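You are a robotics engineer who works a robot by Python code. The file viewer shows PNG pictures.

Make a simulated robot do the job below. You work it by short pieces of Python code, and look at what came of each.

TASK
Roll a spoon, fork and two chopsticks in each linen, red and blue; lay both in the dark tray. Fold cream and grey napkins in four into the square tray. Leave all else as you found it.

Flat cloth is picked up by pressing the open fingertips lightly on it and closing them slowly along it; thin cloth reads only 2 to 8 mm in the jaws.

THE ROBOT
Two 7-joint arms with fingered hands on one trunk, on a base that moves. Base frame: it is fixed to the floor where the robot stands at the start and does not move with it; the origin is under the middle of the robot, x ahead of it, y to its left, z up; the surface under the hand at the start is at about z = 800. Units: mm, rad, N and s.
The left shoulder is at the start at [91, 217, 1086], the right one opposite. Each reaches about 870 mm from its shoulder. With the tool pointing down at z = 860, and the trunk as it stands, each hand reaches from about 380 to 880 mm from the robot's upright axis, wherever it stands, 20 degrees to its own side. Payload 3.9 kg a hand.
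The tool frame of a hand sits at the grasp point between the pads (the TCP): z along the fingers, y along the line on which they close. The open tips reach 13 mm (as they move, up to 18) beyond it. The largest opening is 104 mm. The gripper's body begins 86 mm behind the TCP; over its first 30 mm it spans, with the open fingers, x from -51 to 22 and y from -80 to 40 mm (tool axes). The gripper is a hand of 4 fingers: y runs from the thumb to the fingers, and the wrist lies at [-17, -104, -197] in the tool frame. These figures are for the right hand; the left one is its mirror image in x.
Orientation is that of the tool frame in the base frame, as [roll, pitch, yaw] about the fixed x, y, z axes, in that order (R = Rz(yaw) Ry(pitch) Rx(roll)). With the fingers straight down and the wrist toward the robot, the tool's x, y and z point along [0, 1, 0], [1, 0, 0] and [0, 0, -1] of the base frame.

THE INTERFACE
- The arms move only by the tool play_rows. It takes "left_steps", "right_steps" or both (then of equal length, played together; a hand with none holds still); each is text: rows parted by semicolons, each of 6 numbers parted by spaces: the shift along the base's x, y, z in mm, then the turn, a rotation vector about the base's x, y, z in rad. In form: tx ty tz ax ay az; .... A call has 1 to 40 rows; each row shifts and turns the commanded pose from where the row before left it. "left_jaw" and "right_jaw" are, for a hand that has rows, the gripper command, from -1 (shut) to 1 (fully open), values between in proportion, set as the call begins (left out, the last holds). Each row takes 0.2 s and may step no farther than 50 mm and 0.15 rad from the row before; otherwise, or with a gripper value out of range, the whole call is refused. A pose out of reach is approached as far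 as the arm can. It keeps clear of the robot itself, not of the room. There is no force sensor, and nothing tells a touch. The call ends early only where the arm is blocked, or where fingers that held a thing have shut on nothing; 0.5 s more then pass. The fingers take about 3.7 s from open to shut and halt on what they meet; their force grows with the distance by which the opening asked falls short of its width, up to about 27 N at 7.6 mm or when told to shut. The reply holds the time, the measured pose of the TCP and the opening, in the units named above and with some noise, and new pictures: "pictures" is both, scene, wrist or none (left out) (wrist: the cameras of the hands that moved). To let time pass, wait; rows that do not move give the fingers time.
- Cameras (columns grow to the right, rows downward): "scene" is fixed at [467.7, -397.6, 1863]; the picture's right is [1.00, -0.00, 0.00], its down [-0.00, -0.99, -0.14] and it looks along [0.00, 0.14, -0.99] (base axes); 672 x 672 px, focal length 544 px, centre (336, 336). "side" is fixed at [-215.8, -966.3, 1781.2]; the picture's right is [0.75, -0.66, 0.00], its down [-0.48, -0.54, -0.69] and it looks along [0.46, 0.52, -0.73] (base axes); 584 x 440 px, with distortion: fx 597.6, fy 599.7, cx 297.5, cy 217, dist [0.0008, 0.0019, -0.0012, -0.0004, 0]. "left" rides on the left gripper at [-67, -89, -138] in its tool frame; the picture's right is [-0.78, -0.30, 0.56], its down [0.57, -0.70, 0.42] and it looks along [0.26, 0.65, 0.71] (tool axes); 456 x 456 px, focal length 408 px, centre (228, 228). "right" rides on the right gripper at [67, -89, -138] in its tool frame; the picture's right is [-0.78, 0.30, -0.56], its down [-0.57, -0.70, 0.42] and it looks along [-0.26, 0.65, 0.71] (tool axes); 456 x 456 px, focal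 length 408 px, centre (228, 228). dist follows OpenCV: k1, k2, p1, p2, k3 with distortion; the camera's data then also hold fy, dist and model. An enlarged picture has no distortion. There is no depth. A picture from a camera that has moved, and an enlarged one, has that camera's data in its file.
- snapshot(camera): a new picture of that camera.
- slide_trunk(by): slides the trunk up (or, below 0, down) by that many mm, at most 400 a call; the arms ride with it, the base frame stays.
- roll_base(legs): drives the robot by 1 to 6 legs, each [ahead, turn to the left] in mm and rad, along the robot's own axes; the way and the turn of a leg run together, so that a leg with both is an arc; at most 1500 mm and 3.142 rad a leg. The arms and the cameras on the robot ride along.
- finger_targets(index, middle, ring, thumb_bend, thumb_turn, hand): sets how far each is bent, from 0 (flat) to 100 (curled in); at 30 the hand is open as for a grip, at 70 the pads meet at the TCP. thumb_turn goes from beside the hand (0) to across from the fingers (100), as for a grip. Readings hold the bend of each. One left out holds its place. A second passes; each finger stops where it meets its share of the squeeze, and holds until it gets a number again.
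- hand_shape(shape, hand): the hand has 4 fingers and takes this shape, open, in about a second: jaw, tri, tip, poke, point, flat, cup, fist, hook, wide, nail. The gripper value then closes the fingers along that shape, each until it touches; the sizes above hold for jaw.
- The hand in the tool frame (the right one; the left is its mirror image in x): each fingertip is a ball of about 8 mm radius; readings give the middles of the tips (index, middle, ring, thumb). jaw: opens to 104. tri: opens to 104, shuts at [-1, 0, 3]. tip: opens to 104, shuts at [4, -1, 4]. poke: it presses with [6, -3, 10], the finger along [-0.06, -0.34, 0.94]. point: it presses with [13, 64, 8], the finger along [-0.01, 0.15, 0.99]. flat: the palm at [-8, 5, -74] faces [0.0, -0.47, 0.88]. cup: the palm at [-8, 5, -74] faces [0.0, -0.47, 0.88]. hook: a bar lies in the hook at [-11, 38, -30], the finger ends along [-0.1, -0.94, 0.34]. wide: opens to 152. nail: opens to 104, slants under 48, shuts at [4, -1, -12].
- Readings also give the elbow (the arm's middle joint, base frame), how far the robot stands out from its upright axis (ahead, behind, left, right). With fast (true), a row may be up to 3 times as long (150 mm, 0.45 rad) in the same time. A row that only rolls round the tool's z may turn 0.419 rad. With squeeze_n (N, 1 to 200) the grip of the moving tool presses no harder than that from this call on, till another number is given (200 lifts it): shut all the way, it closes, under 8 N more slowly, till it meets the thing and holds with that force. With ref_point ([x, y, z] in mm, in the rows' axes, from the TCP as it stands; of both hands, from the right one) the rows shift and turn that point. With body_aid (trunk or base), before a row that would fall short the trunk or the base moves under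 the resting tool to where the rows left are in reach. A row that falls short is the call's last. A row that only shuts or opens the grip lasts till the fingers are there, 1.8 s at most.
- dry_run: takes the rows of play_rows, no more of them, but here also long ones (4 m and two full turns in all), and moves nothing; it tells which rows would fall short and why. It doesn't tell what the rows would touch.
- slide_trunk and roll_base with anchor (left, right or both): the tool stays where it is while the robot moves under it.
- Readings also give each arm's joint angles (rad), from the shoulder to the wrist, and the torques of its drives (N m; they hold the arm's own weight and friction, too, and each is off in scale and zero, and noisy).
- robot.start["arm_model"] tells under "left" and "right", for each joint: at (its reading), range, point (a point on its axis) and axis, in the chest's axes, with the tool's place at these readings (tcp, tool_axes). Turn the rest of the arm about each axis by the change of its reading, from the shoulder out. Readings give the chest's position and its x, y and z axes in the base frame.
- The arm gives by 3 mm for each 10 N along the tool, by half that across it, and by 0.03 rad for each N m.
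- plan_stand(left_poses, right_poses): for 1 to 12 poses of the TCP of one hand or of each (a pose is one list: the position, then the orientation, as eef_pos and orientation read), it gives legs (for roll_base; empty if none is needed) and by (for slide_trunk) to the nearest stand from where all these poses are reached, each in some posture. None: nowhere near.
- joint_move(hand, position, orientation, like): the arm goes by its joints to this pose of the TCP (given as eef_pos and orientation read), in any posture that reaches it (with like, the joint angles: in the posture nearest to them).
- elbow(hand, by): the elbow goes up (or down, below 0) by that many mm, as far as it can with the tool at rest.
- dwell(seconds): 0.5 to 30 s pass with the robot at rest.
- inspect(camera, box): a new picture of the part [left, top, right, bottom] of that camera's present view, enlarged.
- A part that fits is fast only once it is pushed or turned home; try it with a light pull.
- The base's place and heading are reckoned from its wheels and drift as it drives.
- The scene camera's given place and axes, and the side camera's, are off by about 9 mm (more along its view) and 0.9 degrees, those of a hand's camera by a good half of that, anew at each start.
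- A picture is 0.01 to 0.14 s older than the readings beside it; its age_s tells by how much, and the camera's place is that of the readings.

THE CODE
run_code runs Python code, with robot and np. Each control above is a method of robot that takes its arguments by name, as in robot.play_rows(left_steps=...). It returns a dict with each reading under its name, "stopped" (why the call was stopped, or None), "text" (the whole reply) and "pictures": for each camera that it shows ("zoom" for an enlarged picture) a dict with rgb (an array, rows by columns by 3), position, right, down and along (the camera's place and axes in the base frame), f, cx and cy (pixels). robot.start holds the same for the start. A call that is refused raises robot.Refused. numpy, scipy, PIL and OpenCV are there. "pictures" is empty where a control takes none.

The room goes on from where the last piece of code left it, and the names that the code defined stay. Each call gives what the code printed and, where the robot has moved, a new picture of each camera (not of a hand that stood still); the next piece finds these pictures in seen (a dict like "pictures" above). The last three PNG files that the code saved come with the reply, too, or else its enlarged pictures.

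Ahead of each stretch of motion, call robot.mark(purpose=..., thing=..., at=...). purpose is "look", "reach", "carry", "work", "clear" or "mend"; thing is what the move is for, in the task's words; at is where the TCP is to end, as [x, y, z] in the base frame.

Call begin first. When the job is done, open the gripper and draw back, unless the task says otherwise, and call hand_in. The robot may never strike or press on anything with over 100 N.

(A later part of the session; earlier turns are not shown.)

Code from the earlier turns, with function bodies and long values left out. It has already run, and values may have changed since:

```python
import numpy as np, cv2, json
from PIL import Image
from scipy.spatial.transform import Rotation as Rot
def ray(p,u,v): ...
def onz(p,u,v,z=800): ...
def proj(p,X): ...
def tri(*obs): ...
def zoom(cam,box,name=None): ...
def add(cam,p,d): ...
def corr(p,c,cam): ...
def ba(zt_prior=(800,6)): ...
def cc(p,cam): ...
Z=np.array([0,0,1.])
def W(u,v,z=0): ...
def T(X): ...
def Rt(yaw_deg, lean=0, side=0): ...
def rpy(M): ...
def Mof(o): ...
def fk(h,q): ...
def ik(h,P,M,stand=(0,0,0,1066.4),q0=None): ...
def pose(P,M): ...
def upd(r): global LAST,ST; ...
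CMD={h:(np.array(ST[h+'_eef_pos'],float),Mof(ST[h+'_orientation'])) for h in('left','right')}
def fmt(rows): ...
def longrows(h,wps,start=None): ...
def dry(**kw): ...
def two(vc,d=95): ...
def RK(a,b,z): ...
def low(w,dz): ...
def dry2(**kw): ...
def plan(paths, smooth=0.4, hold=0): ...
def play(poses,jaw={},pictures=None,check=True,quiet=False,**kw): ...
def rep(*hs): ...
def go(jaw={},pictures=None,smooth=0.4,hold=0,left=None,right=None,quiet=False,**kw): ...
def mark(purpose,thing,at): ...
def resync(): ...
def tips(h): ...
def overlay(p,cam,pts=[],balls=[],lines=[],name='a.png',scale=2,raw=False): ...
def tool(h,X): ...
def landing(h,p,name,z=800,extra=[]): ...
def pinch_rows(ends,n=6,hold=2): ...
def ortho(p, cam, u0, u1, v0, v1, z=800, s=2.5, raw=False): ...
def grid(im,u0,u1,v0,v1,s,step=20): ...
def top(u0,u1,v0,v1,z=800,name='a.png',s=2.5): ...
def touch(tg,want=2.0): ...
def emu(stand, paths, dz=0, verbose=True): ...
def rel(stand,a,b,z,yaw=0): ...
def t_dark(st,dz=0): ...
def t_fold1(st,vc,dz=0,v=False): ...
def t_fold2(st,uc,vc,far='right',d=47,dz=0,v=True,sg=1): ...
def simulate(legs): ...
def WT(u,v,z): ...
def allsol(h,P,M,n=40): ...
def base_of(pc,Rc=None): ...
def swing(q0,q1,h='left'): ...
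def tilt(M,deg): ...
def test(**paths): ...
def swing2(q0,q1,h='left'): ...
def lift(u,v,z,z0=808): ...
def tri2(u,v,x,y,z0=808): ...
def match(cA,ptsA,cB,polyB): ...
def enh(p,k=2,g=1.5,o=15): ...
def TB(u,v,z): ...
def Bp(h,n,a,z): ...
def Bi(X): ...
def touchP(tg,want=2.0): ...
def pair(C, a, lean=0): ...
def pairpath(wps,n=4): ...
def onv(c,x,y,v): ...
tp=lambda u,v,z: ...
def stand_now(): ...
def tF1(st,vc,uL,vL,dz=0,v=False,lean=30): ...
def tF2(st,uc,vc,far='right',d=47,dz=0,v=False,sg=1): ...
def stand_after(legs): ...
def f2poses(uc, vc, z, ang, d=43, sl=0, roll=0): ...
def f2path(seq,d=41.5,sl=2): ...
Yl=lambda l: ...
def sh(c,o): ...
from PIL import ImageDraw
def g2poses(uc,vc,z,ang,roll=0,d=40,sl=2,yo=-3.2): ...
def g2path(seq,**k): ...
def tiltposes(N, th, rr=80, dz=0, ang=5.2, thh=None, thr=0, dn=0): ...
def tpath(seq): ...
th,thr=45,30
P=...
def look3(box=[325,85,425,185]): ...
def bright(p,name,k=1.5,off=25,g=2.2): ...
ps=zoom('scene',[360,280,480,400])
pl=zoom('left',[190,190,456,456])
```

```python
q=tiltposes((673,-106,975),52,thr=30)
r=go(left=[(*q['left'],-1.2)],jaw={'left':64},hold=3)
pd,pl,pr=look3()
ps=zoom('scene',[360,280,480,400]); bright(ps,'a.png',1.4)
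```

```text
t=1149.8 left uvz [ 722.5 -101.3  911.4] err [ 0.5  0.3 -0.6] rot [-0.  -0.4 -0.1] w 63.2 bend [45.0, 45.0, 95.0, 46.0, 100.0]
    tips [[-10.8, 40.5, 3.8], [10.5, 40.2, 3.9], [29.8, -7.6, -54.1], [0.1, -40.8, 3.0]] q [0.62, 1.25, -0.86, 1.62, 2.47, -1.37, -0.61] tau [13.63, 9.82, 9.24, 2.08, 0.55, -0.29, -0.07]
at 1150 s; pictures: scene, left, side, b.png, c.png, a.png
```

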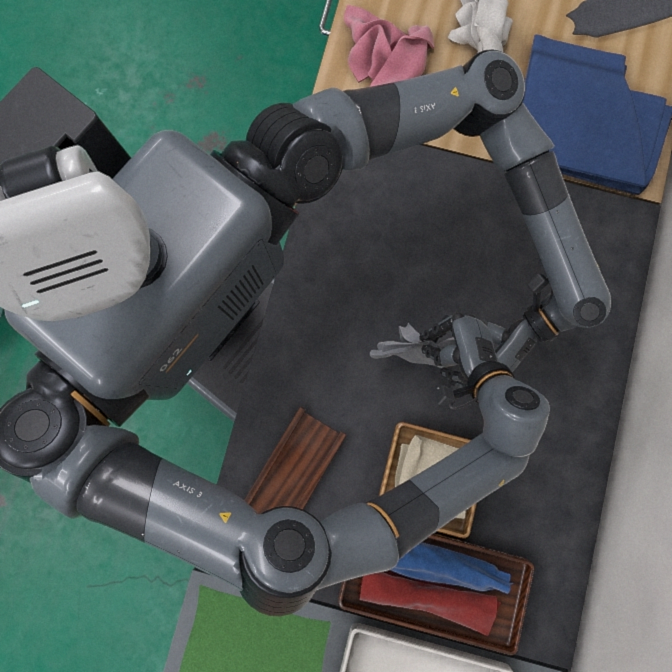

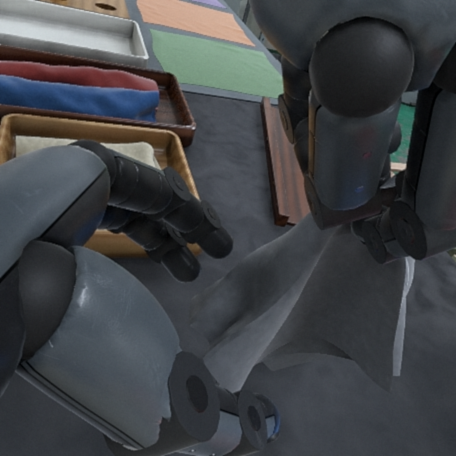

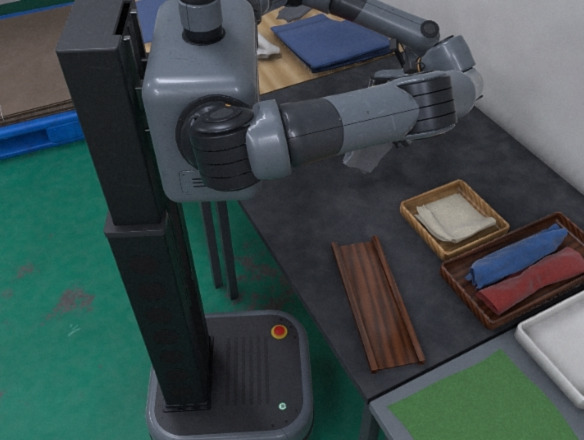

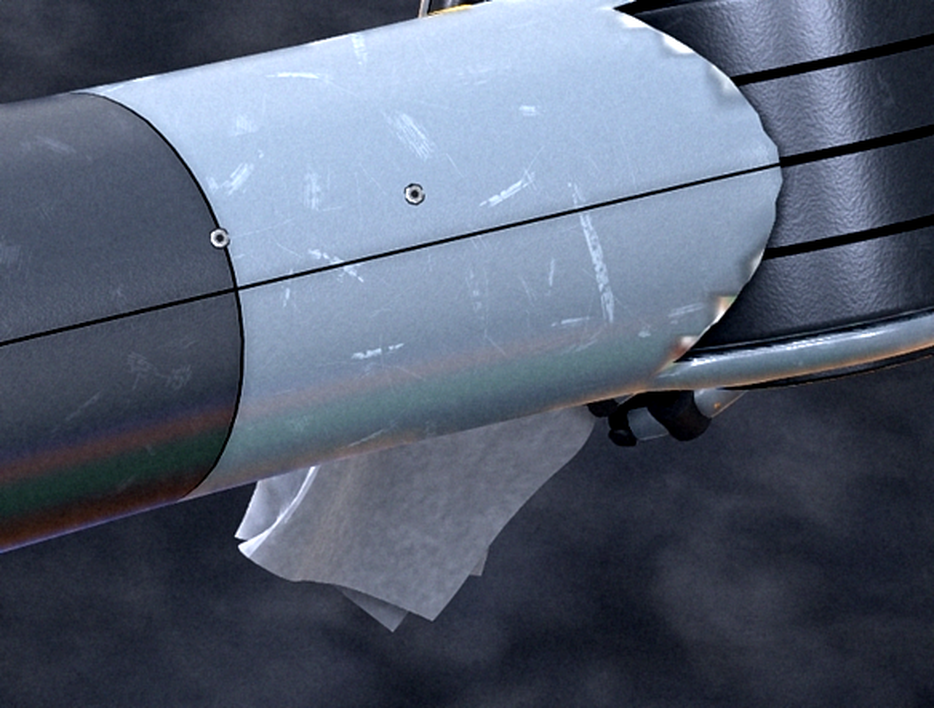

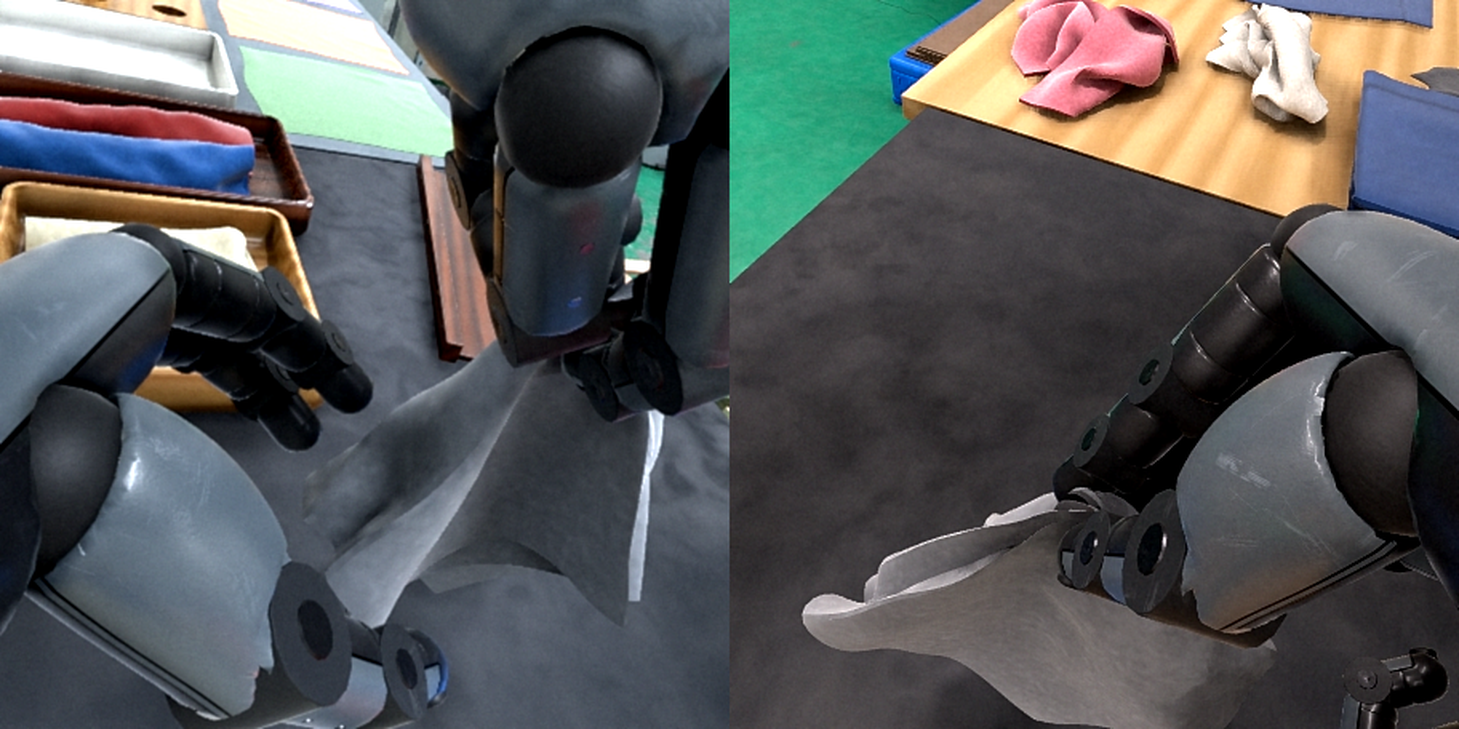

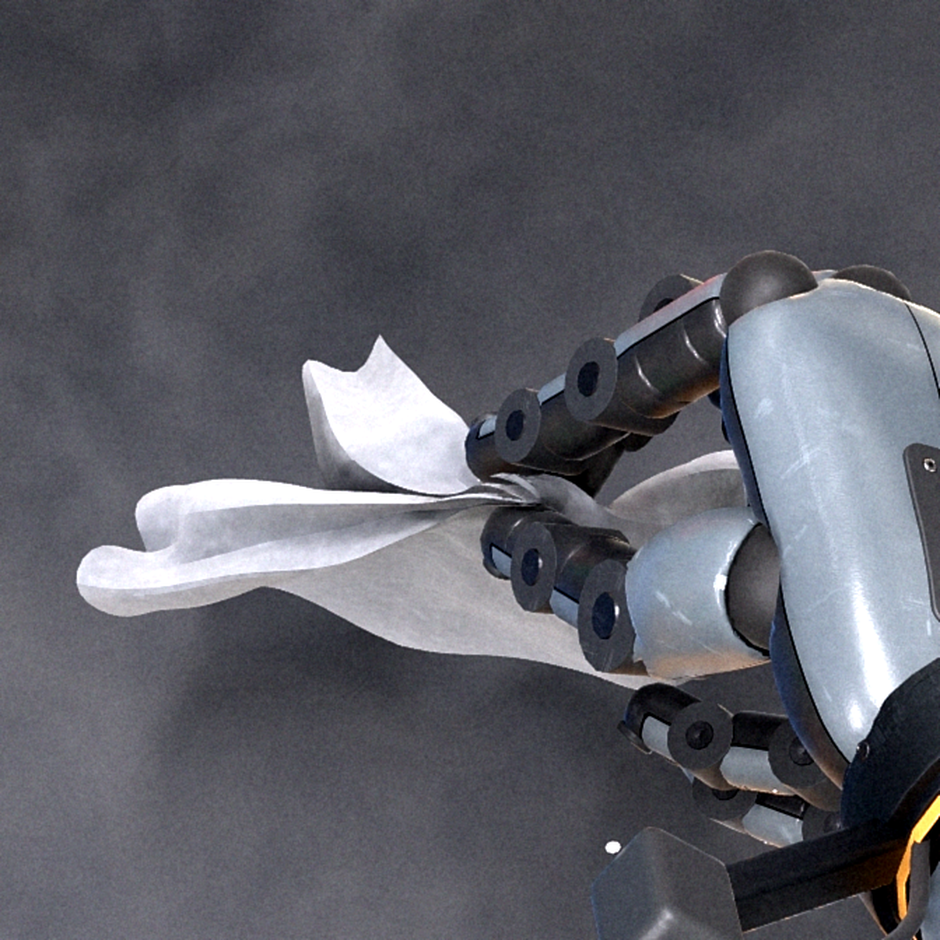

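```python
pl=zoom('left',[160,190,420,450]); bright(pl,'c.png',2.2,30,3.6)
pr=zoom('right',[200,260,456,456]); bright(pr,'a.png',2.2,20,3.0)
for h in('left','right'): print(h,np.round([T(t) for t in tips(h)],1))
print(np.round(T(pl['position'])),np.round(T(pr['position'])))
```

```text
left [[ 715.  -141.9  919.5]
 [ 727.6 -141.7  902.3]
 [ 783.3  -90.4  919.2]
 [ 718.2  -60.7  907.9]]
right [[ 664.9 -105.3  974. ]
 [ 680.3 -104.3  965.1]
 [ 729.2 -107.  1017. ]
 [ 674.3 -120.3  970.5]]
[ 789.   -2. 1044.] [ 682. -189. 1131.]
at 1150 s; pictures: c.png, a.png
```

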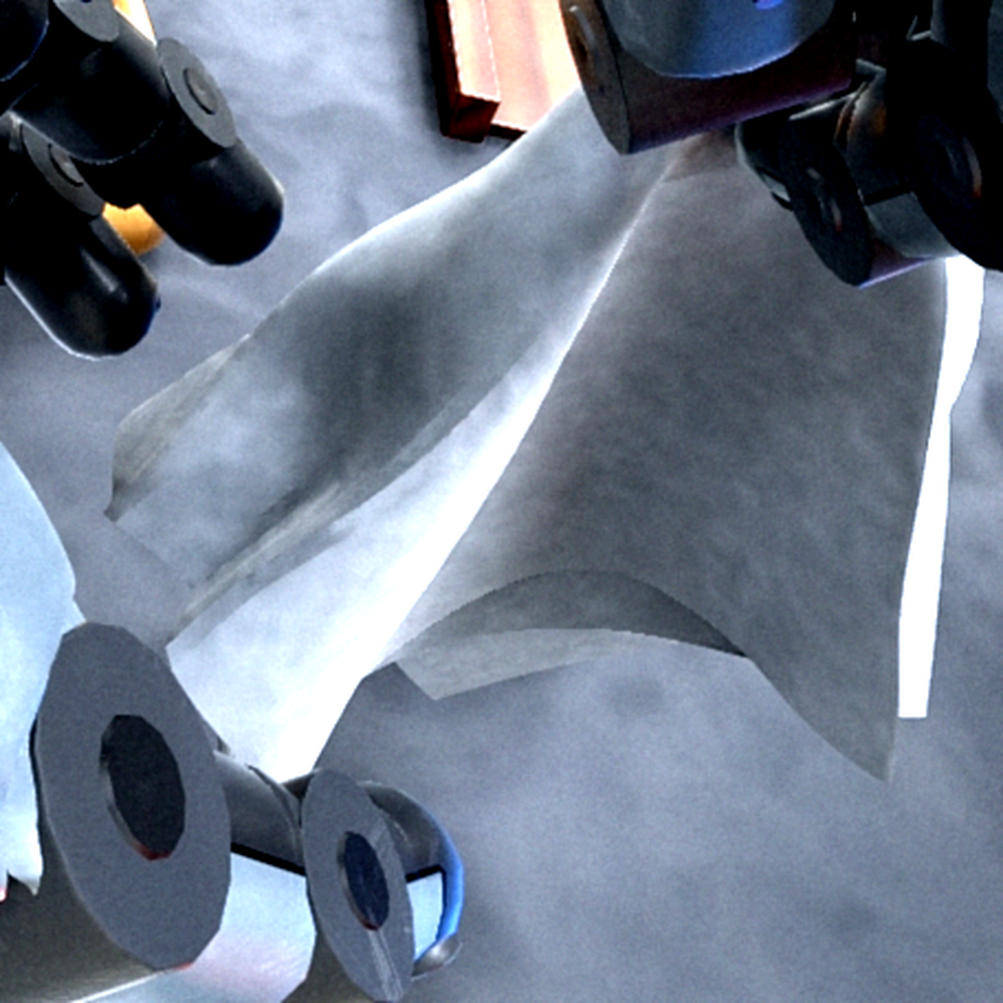

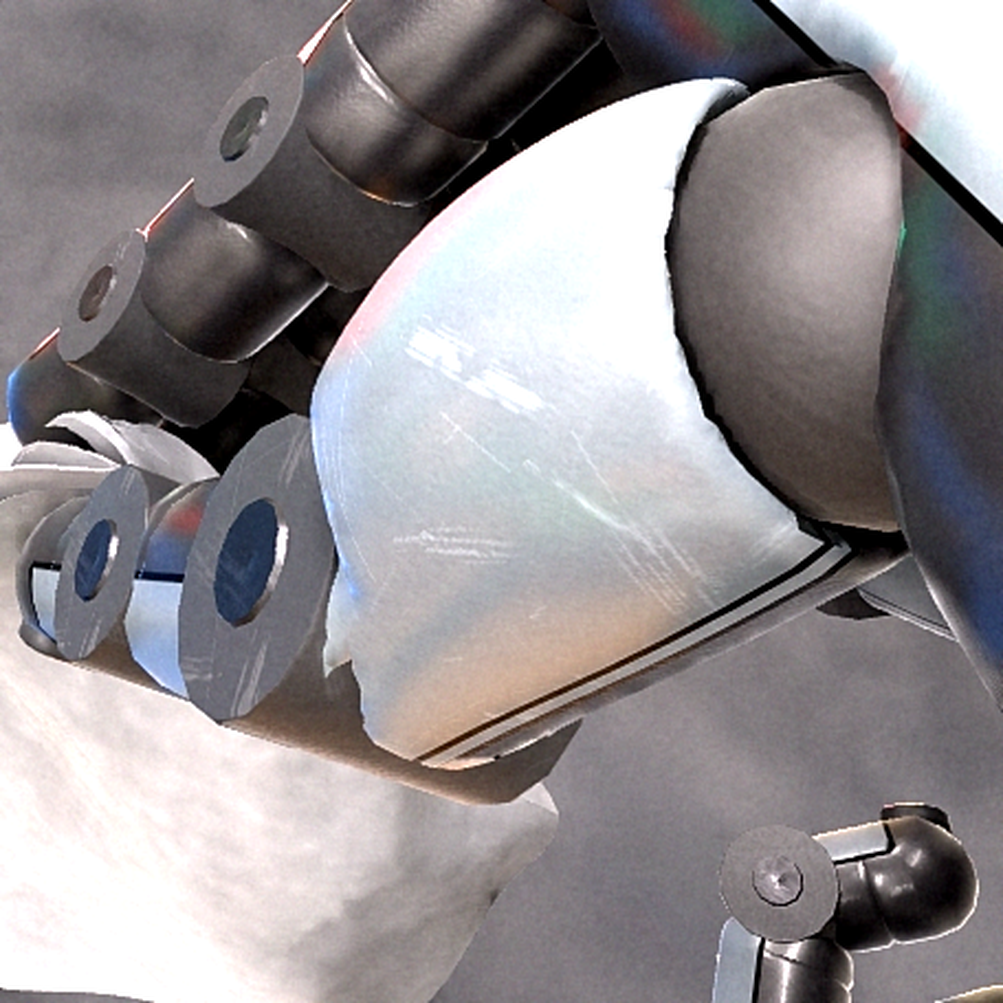

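```python
pd=zoom('side',[325,85,425,185]); ps=zoom('scene',[360,280,480,400])
def shiftcam(p,d):
    q=dict(p); q['position']=np.array(p['position'])+W(*d); return q
CL=shiftcam(pl,(-0.5,7,0)); CR=shiftcam(pr,(-6.5,12,0)); CD=cc(pd,'side'); CS=cc(ps,'scene')
KK={'L':(CL,2.2),'R':(CR,2.2),'D':(CD,1.6),'S':(CS,1.4)}
def tr(**o):
    A=np.zeros((3,3)); b=np.zeros(3); rs=[]
    for k,(x,y) in o.items():
        q,s=KK[k]; p0,d=ray(q,x/s,y/s); d=d/np.linalg.norm(d); Mx=np.eye(3)-np.outer(d,d); A+=Mx; b+=Mx@p0; rs.append((Mx,p0))
    X=np.linalg.solve(A,b); return np.round(T(X),1),[round(float(np.linalg.norm(Mx@(X-p0))),1) for Mx,p0 in rs]
print('ridge-',tr(L=(110,515),R=(555,820)),tr(L=(110,515),R=(545,785)))
print('B-out',tr(L=(437,698),D=(432,620)),'B-in',tr(L=(437,698),D=(395,630)),'3rd',tr(L=(437,698),D=(482,575)))
print('A+',tr(L=(887,780),S=(380,337)),tr(L=(887,780),S=(305,365)),tr(L=(927,717),S=(305,365)))
print('A-',tr(D=(240,545),S=(80,580)),tr(D=(236,537),S=(138,510)))
```

```text
ridge- (array([736.7, -90. , 906.2]), [0.3, 0.3]) (array([735.7, -87.6, 908.1]), [2.3, 2.3])
B-out (array([ 665. , -111.6,  825.2]), [8.3, 8.3]) B-in (array([ 658. , -110.5,  820.9]), [2.8, 2.8]) 3rd (array([ 678.1, -108.2,  839.1]), [14.4, 14.4])
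A+ (array([638.5, -60.2, 886. ]), [2.8, 2.8]) (array([624.1, -67.3, 870.4]), [3.9, 3.9]) (array([623.4, -69.7, 882.4]), [3.7, 3.7])
A- (array([ 585.6, -136.5,  905.9]), [2.4, 2.4]) (array([ 595.5, -116.1,  889.5]), [1.4, 1.4])
at 1150 s; pictures: 1742_zoom.png, 1743_zoom.png
```

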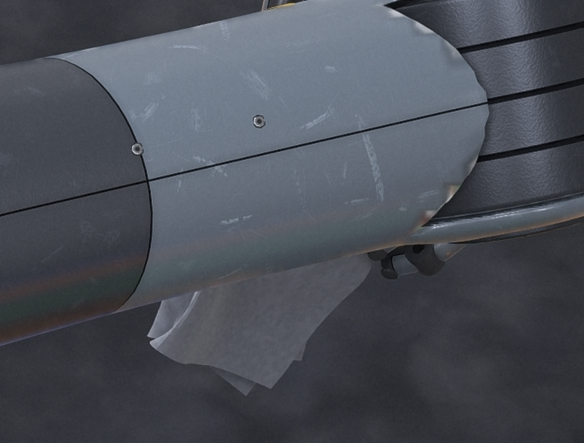

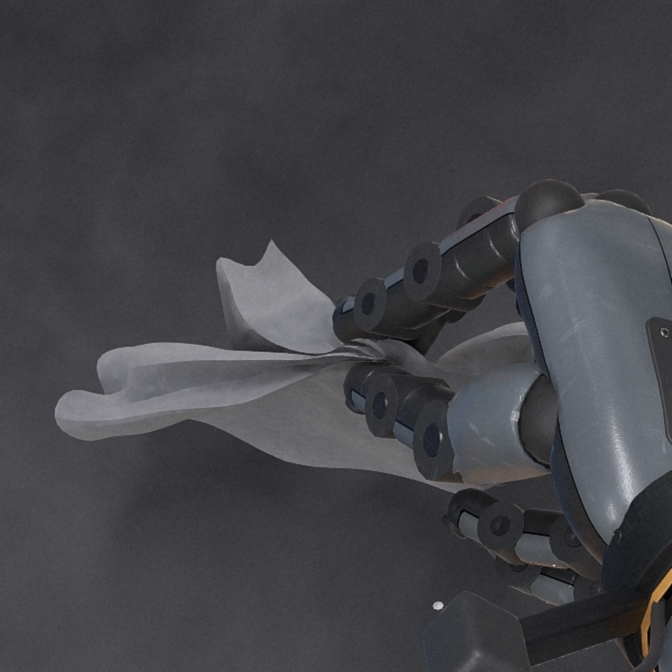

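```python
Nt=W(666.5,-98,970)
def sph(k,x,y,R):
    q,s=KK[k]; o,d=ray(q,x/s,y/s); d=d/np.linalg.norm(d); b=d@(o-Nt); c=(o-Nt)@(o-Nt)-R*R; D=b*b-c
    if D<0: return 'miss %.0f'%np.sqrt(R*R-D), np.round(T(o-b*d),0)
    return [np.round(T(o+(-b+sg*np.sqrt(D))*d),0) for sg in(-1,1)]
for n,px in dict(rm=(110,515),rm2=(115,430),val=(185,590),c=(170,645),e=(250,765),Bp=(285,790)).items(): print(n,[sph('L',*px,R) for R in(105,115)])
for k,p,nm in(('L',pl,'c.png'),('R',pr,'a.png'),('S',ps,'b.png')):
    bright(p,nm,KK[k][1],25,3.0); I=Image.open(nm).convert('RGB'); d=ImageDraw.Draw(I)
    for i,t in enumerate(tips('left')):
        x,y=proj(KK[k][0],np.array(t)+W(-0.5,7,0))*KK[k][1]; d.ellipse([x-5,y-5,x+5,y+5],outline='red',width=2); d.text((x+6,y),'imrt'[i],fill='red')
    for v in(-130,-115,-100,-85,-70):
        for a in(30,40,50,60,70):
            rr=np.sqrt(105**2-(v+98)**2); X=W(666.5+rr*np.cos(np.radians(a)),v,970-rr*np.sin(np.radians(a))); x,y=proj(KK[k][0],X)*KK[k][1]
            d.ellipse([x-2,y-2,x+2,y+2],fill='yellow'); d.text((x+3,y),f'{a},{v}',fill='yellow')
    I.save(nm)
```

```text
rm [[array([759., -49., 966.]), array([ 729., -104.,  886.])], [array([765., -39., 980.]), array([ 724., -114.,  872.])]]
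rm2 [[array([760., -50., 972.]), array([ 726., -118.,  886.])], [array([765., -41., 985.]), array([ 721., -127.,  873.])]]
val [[array([756., -43., 966.]), array([719., -97., 879.])], [array([762., -34., 980.]), array([ 714., -106.,  865.])]]
c [[array([755., -43., 960.]), array([725., -87., 883.])], [array([762., -34., 976.]), array([718., -96., 867.])]]
e [[array([751., -37., 956.]), array([719., -72., 883.])], [array([758., -28., 973.]), array([711., -80., 866.])]]
Bp [[array([749., -34., 957.]), array([715., -69., 881.])], [array([757., -27., 974.]), array([707., -77., 865.])]]
at 1150 s; pictures: c.png, a.png, b.png
```

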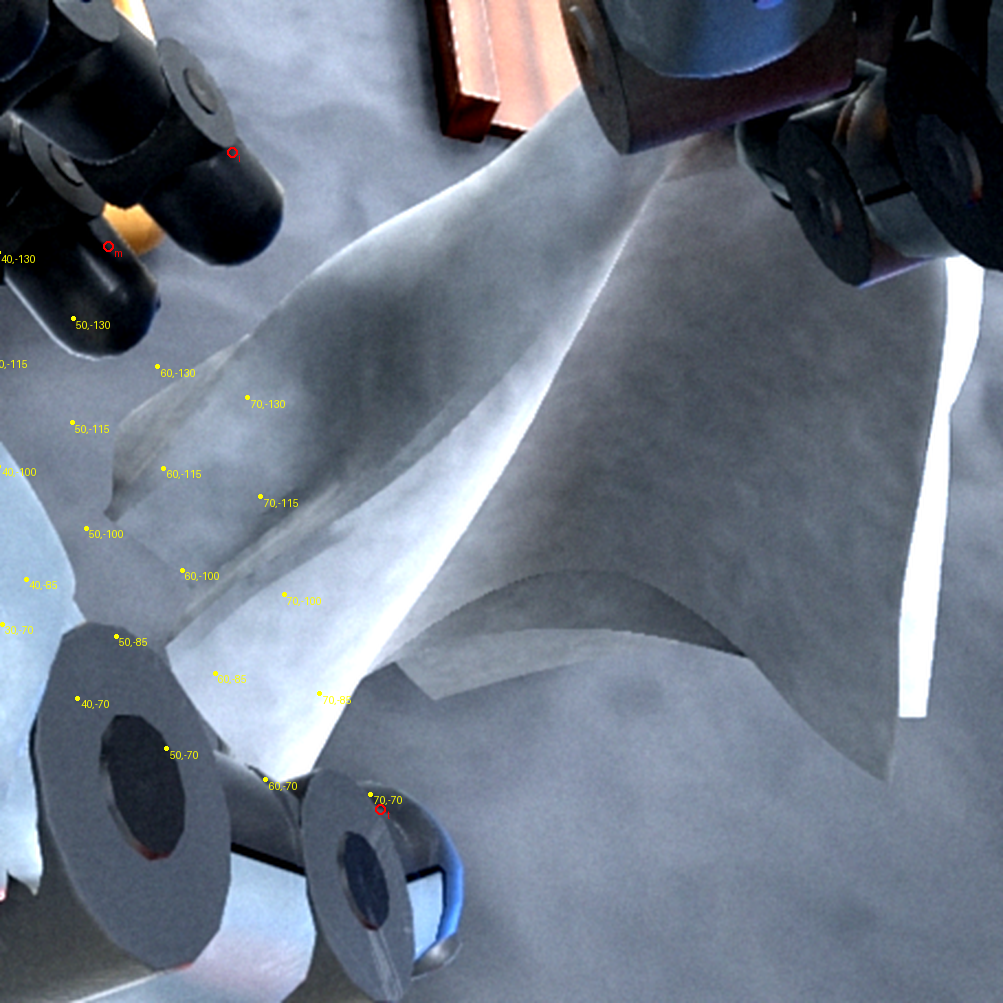

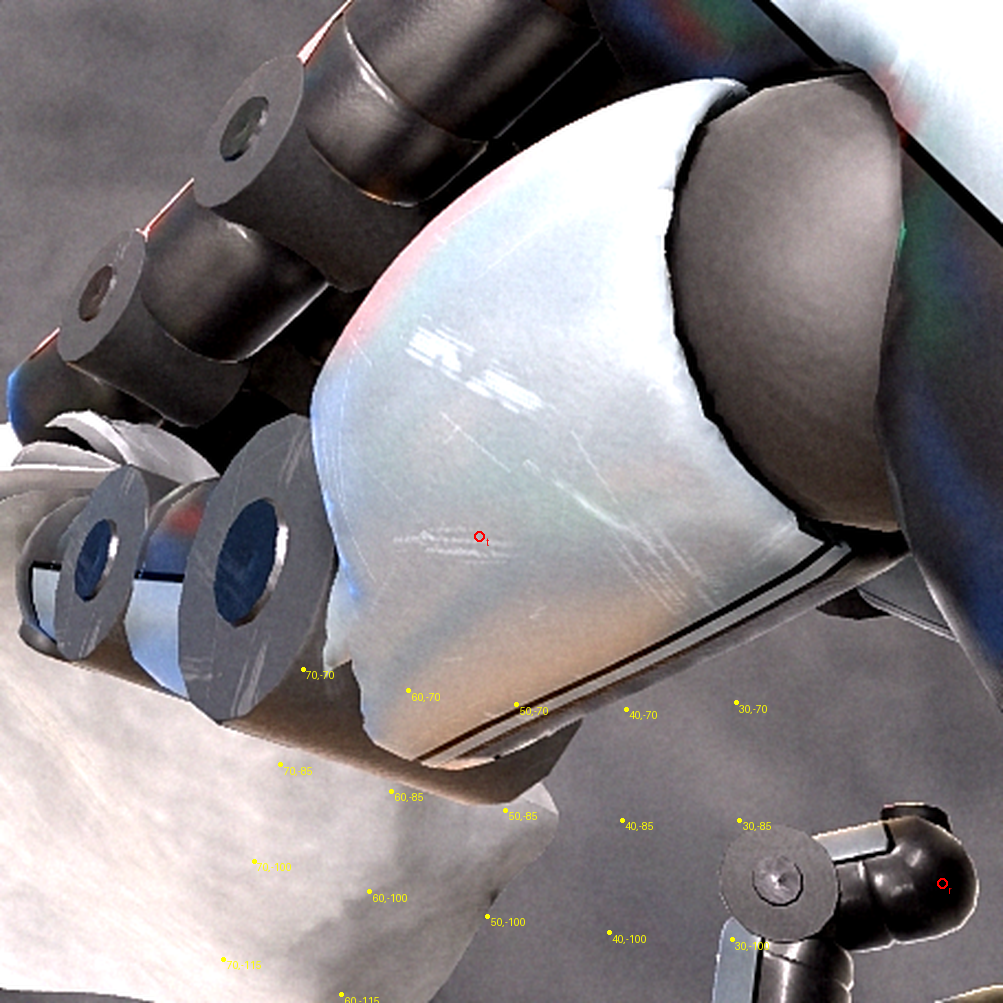

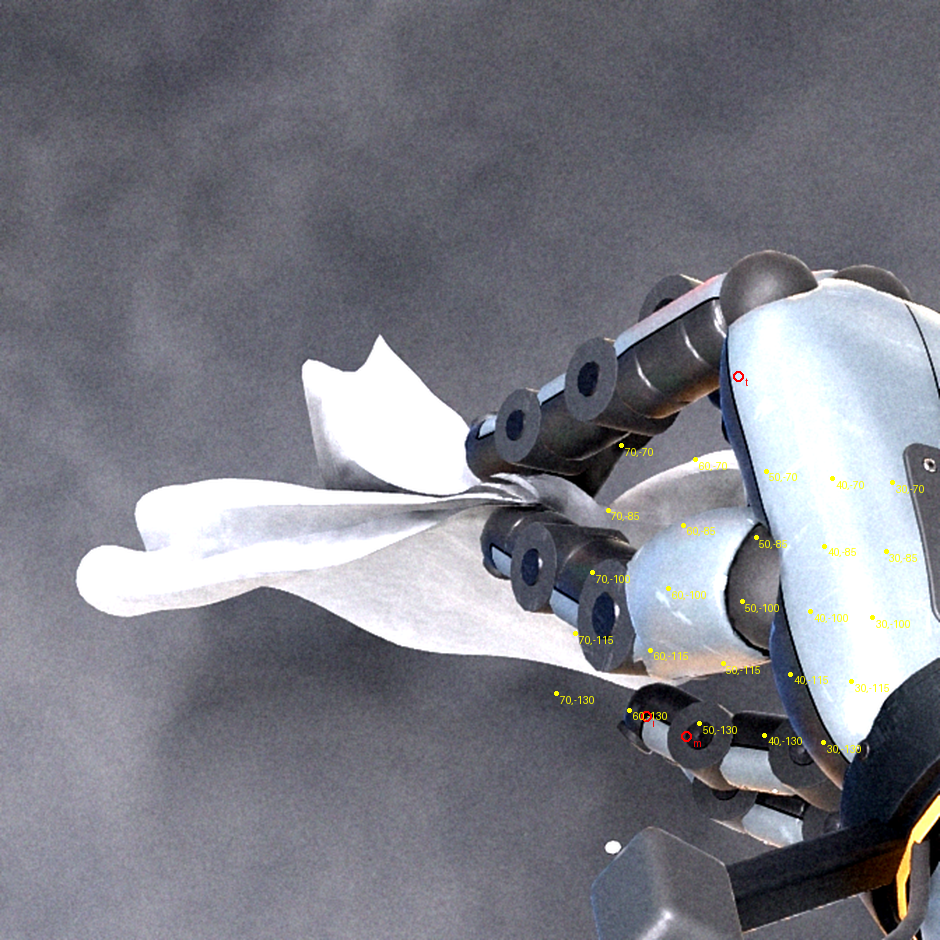

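```python
o=lambda x,y:(x+5,y-50)
for a_,b_ in(((110,515),(490,915)),((110,515),(555,820)),((170,645),(555,820)),((170,645),(545,785)),((115,430),(430,995)),((185,590),(540,850))):
    X,res=tr(L=o(*a_),R=b_); d=W(*X)-Nt
    PL,ML=CMD['left']; loc=ML.T@(W(*X)-W(-0.5,7,0)-PL)
    print(a_,b_,X,res,'R',round(np.linalg.norm(d)),'ang',round(np.degrees(np.arctan2(970-X[2],X[0]-666.5))),'in left tool',np.round(loc))
print('B',tr(L=o(437,698),D=(432,620)),tr(L=o(437,698),D=(395,630)),tr(L=o(285,800),D=(482,575)))
```

```text
(110, 515) (490, 915) [ 732.  -102.5  898.4] [0.1, 0.1] R 97 ang 48 in left tool [17.  8.  0.]
(110, 515) (555, 820) [736.  -92.3 911.3] [1.1, 1.1] R 91 ang 40 in left tool [  9.  -2. -11.]
(170, 645) (555, 820) [733.8 -85.3 901.4] [4.7, 4.7] R 97 ang 46 in left tool [16. -9. -4.]
(170, 645) (545, 785) [732.9 -83.  903.2] [2.6, 2.6] R 95 ang 45 in left tool [ 14. -11.  -5.]
(115, 430) (430, 995) [ 727.4 -115.5  897.5] [1.0, 1.0] R 96 ang 50 in left tool [15. 21.  5.]
(185, 590) (540, 850) [731.6 -90.8 903.7] [5.0, 5.0] R 93 ang 46 in left tool [13. -4. -3.]
B (array([ 662.6, -117.1,  830. ]), [7.1, 7.1]) (array([ 655.6, -116.1,  825.9]), [1.6, 1.6]) (array([ 691.9, -103.7,  826.6]), [5.8, 5.8])
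at 1150 s; pictures: none, as the robot has not moved
```

```python
PL,ML=CMD['left']; P1=PL+ML@np.array([-2,2.5,22.])
print(np.round(T(P1),1))
mark('mend','grey napkin',P1)
r=go(left=[(PL+ML@np.array([0,2,4.]),ML,-0.5),(P1,ML,35)],jaw={'left':72},hold=1)
pd,pl,pr=look3()
ps=zoom('scene',[360,280,480,400]); bright(ps,'a.png',1.4)
```

```text
[ 703.3 -105.4  900.7]
t=1152.7 left uvz [ 703.4 -104.8  900. ] err [ 0.2  0.7 -0.7] rot [-0.  -0.4 -0.1] w 70.4 bend [43.0, 42.0, 95.0, 43.0, 99.0]
    tips [[-10.9, 42.9, 3.8], [10.8, 44.3, 3.8], [29.8, -7.6, -54.1], [0.4, -44.3, 3.4]] q [0.58, 1.26, -0.86, 1.68, 2.46, -1.31, -0.62] tau [13.08, 8.55, 9.12, 1.71, 0.56, -0.34, -0.06]
at 1155 s; pictures: scene, left, side, b.png, c.png, a.png
```

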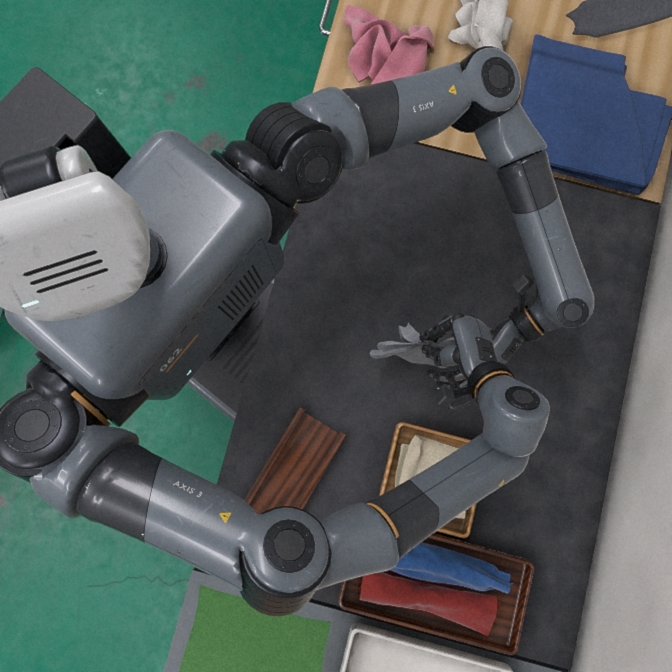

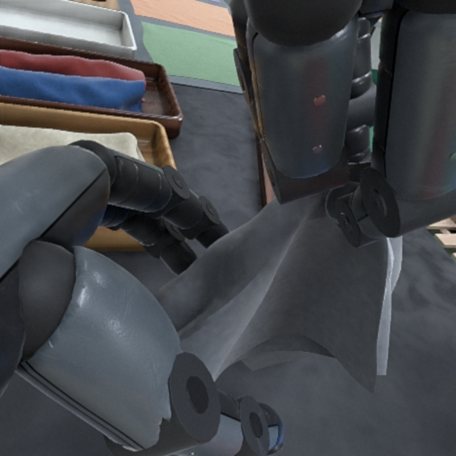

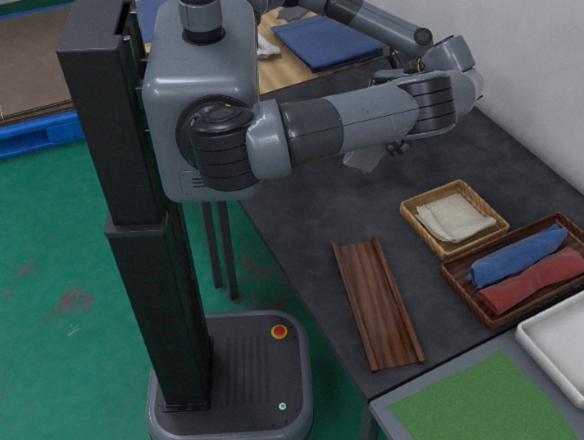

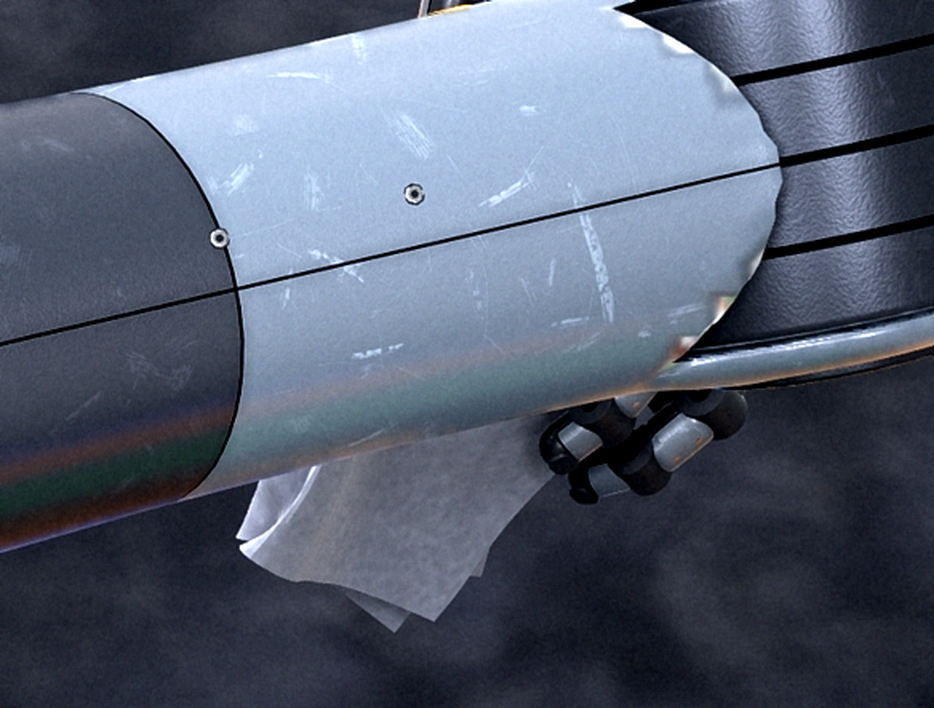

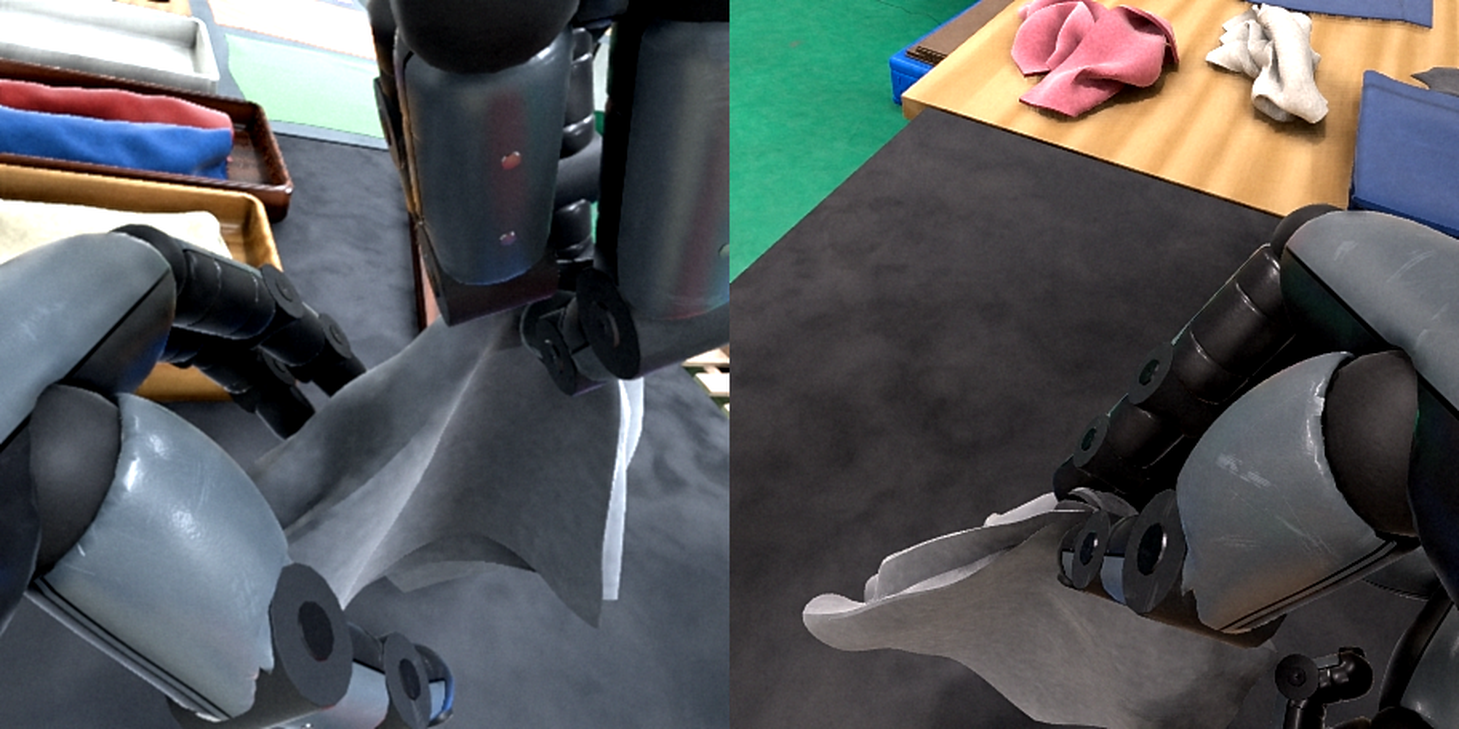

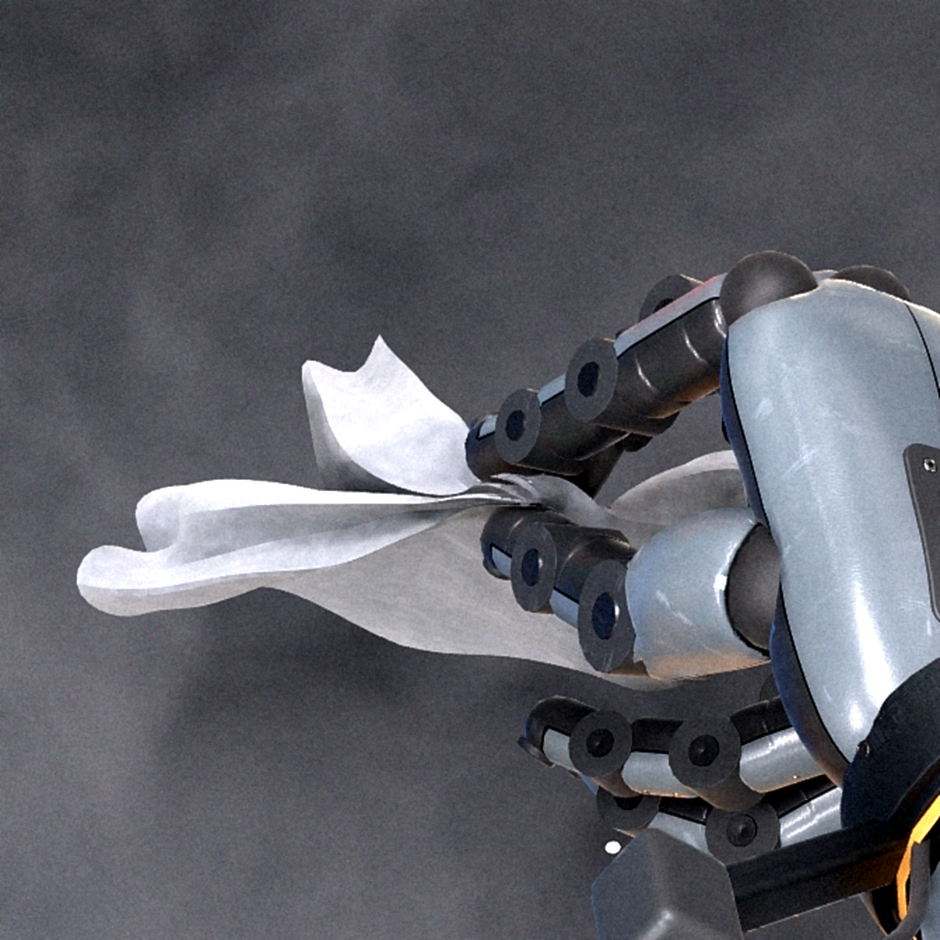

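```python
r=play(pinch_rows({'left':W(0,0)},n=1,hold=9),jaw={'left':0},squeeze_n=18,check=False)
pd,pl,pr=look3()
ps=zoom('scene',[360,280,480,400]); bright(ps,'a.png',1.4)
```

```text
t=1160.7 left uvz [ 703.5 -104.9  900.1] err [ 0.2  0.6 -0.6] rot [-0.  -0.4 -0.1] w 0.0 bend [70.0, 71.0, 100.0, 70.0, 100.0]
    tips [[-6.5, 3.3, 4.3], [11.5, 3.2, 4.0], [30.0, -4.9, -64.1], [0.9, -11.8, 4.3]] q [0.58, 1.26, -0.86, 1.68, 2.46, -1.31, -0.62] tau [12.92, 9.19, 9.0, 1.91, 0.48, -0.27, -0.06]
at 1161 s; pictures: scene, left, side, b.png, c.png, a.png
```

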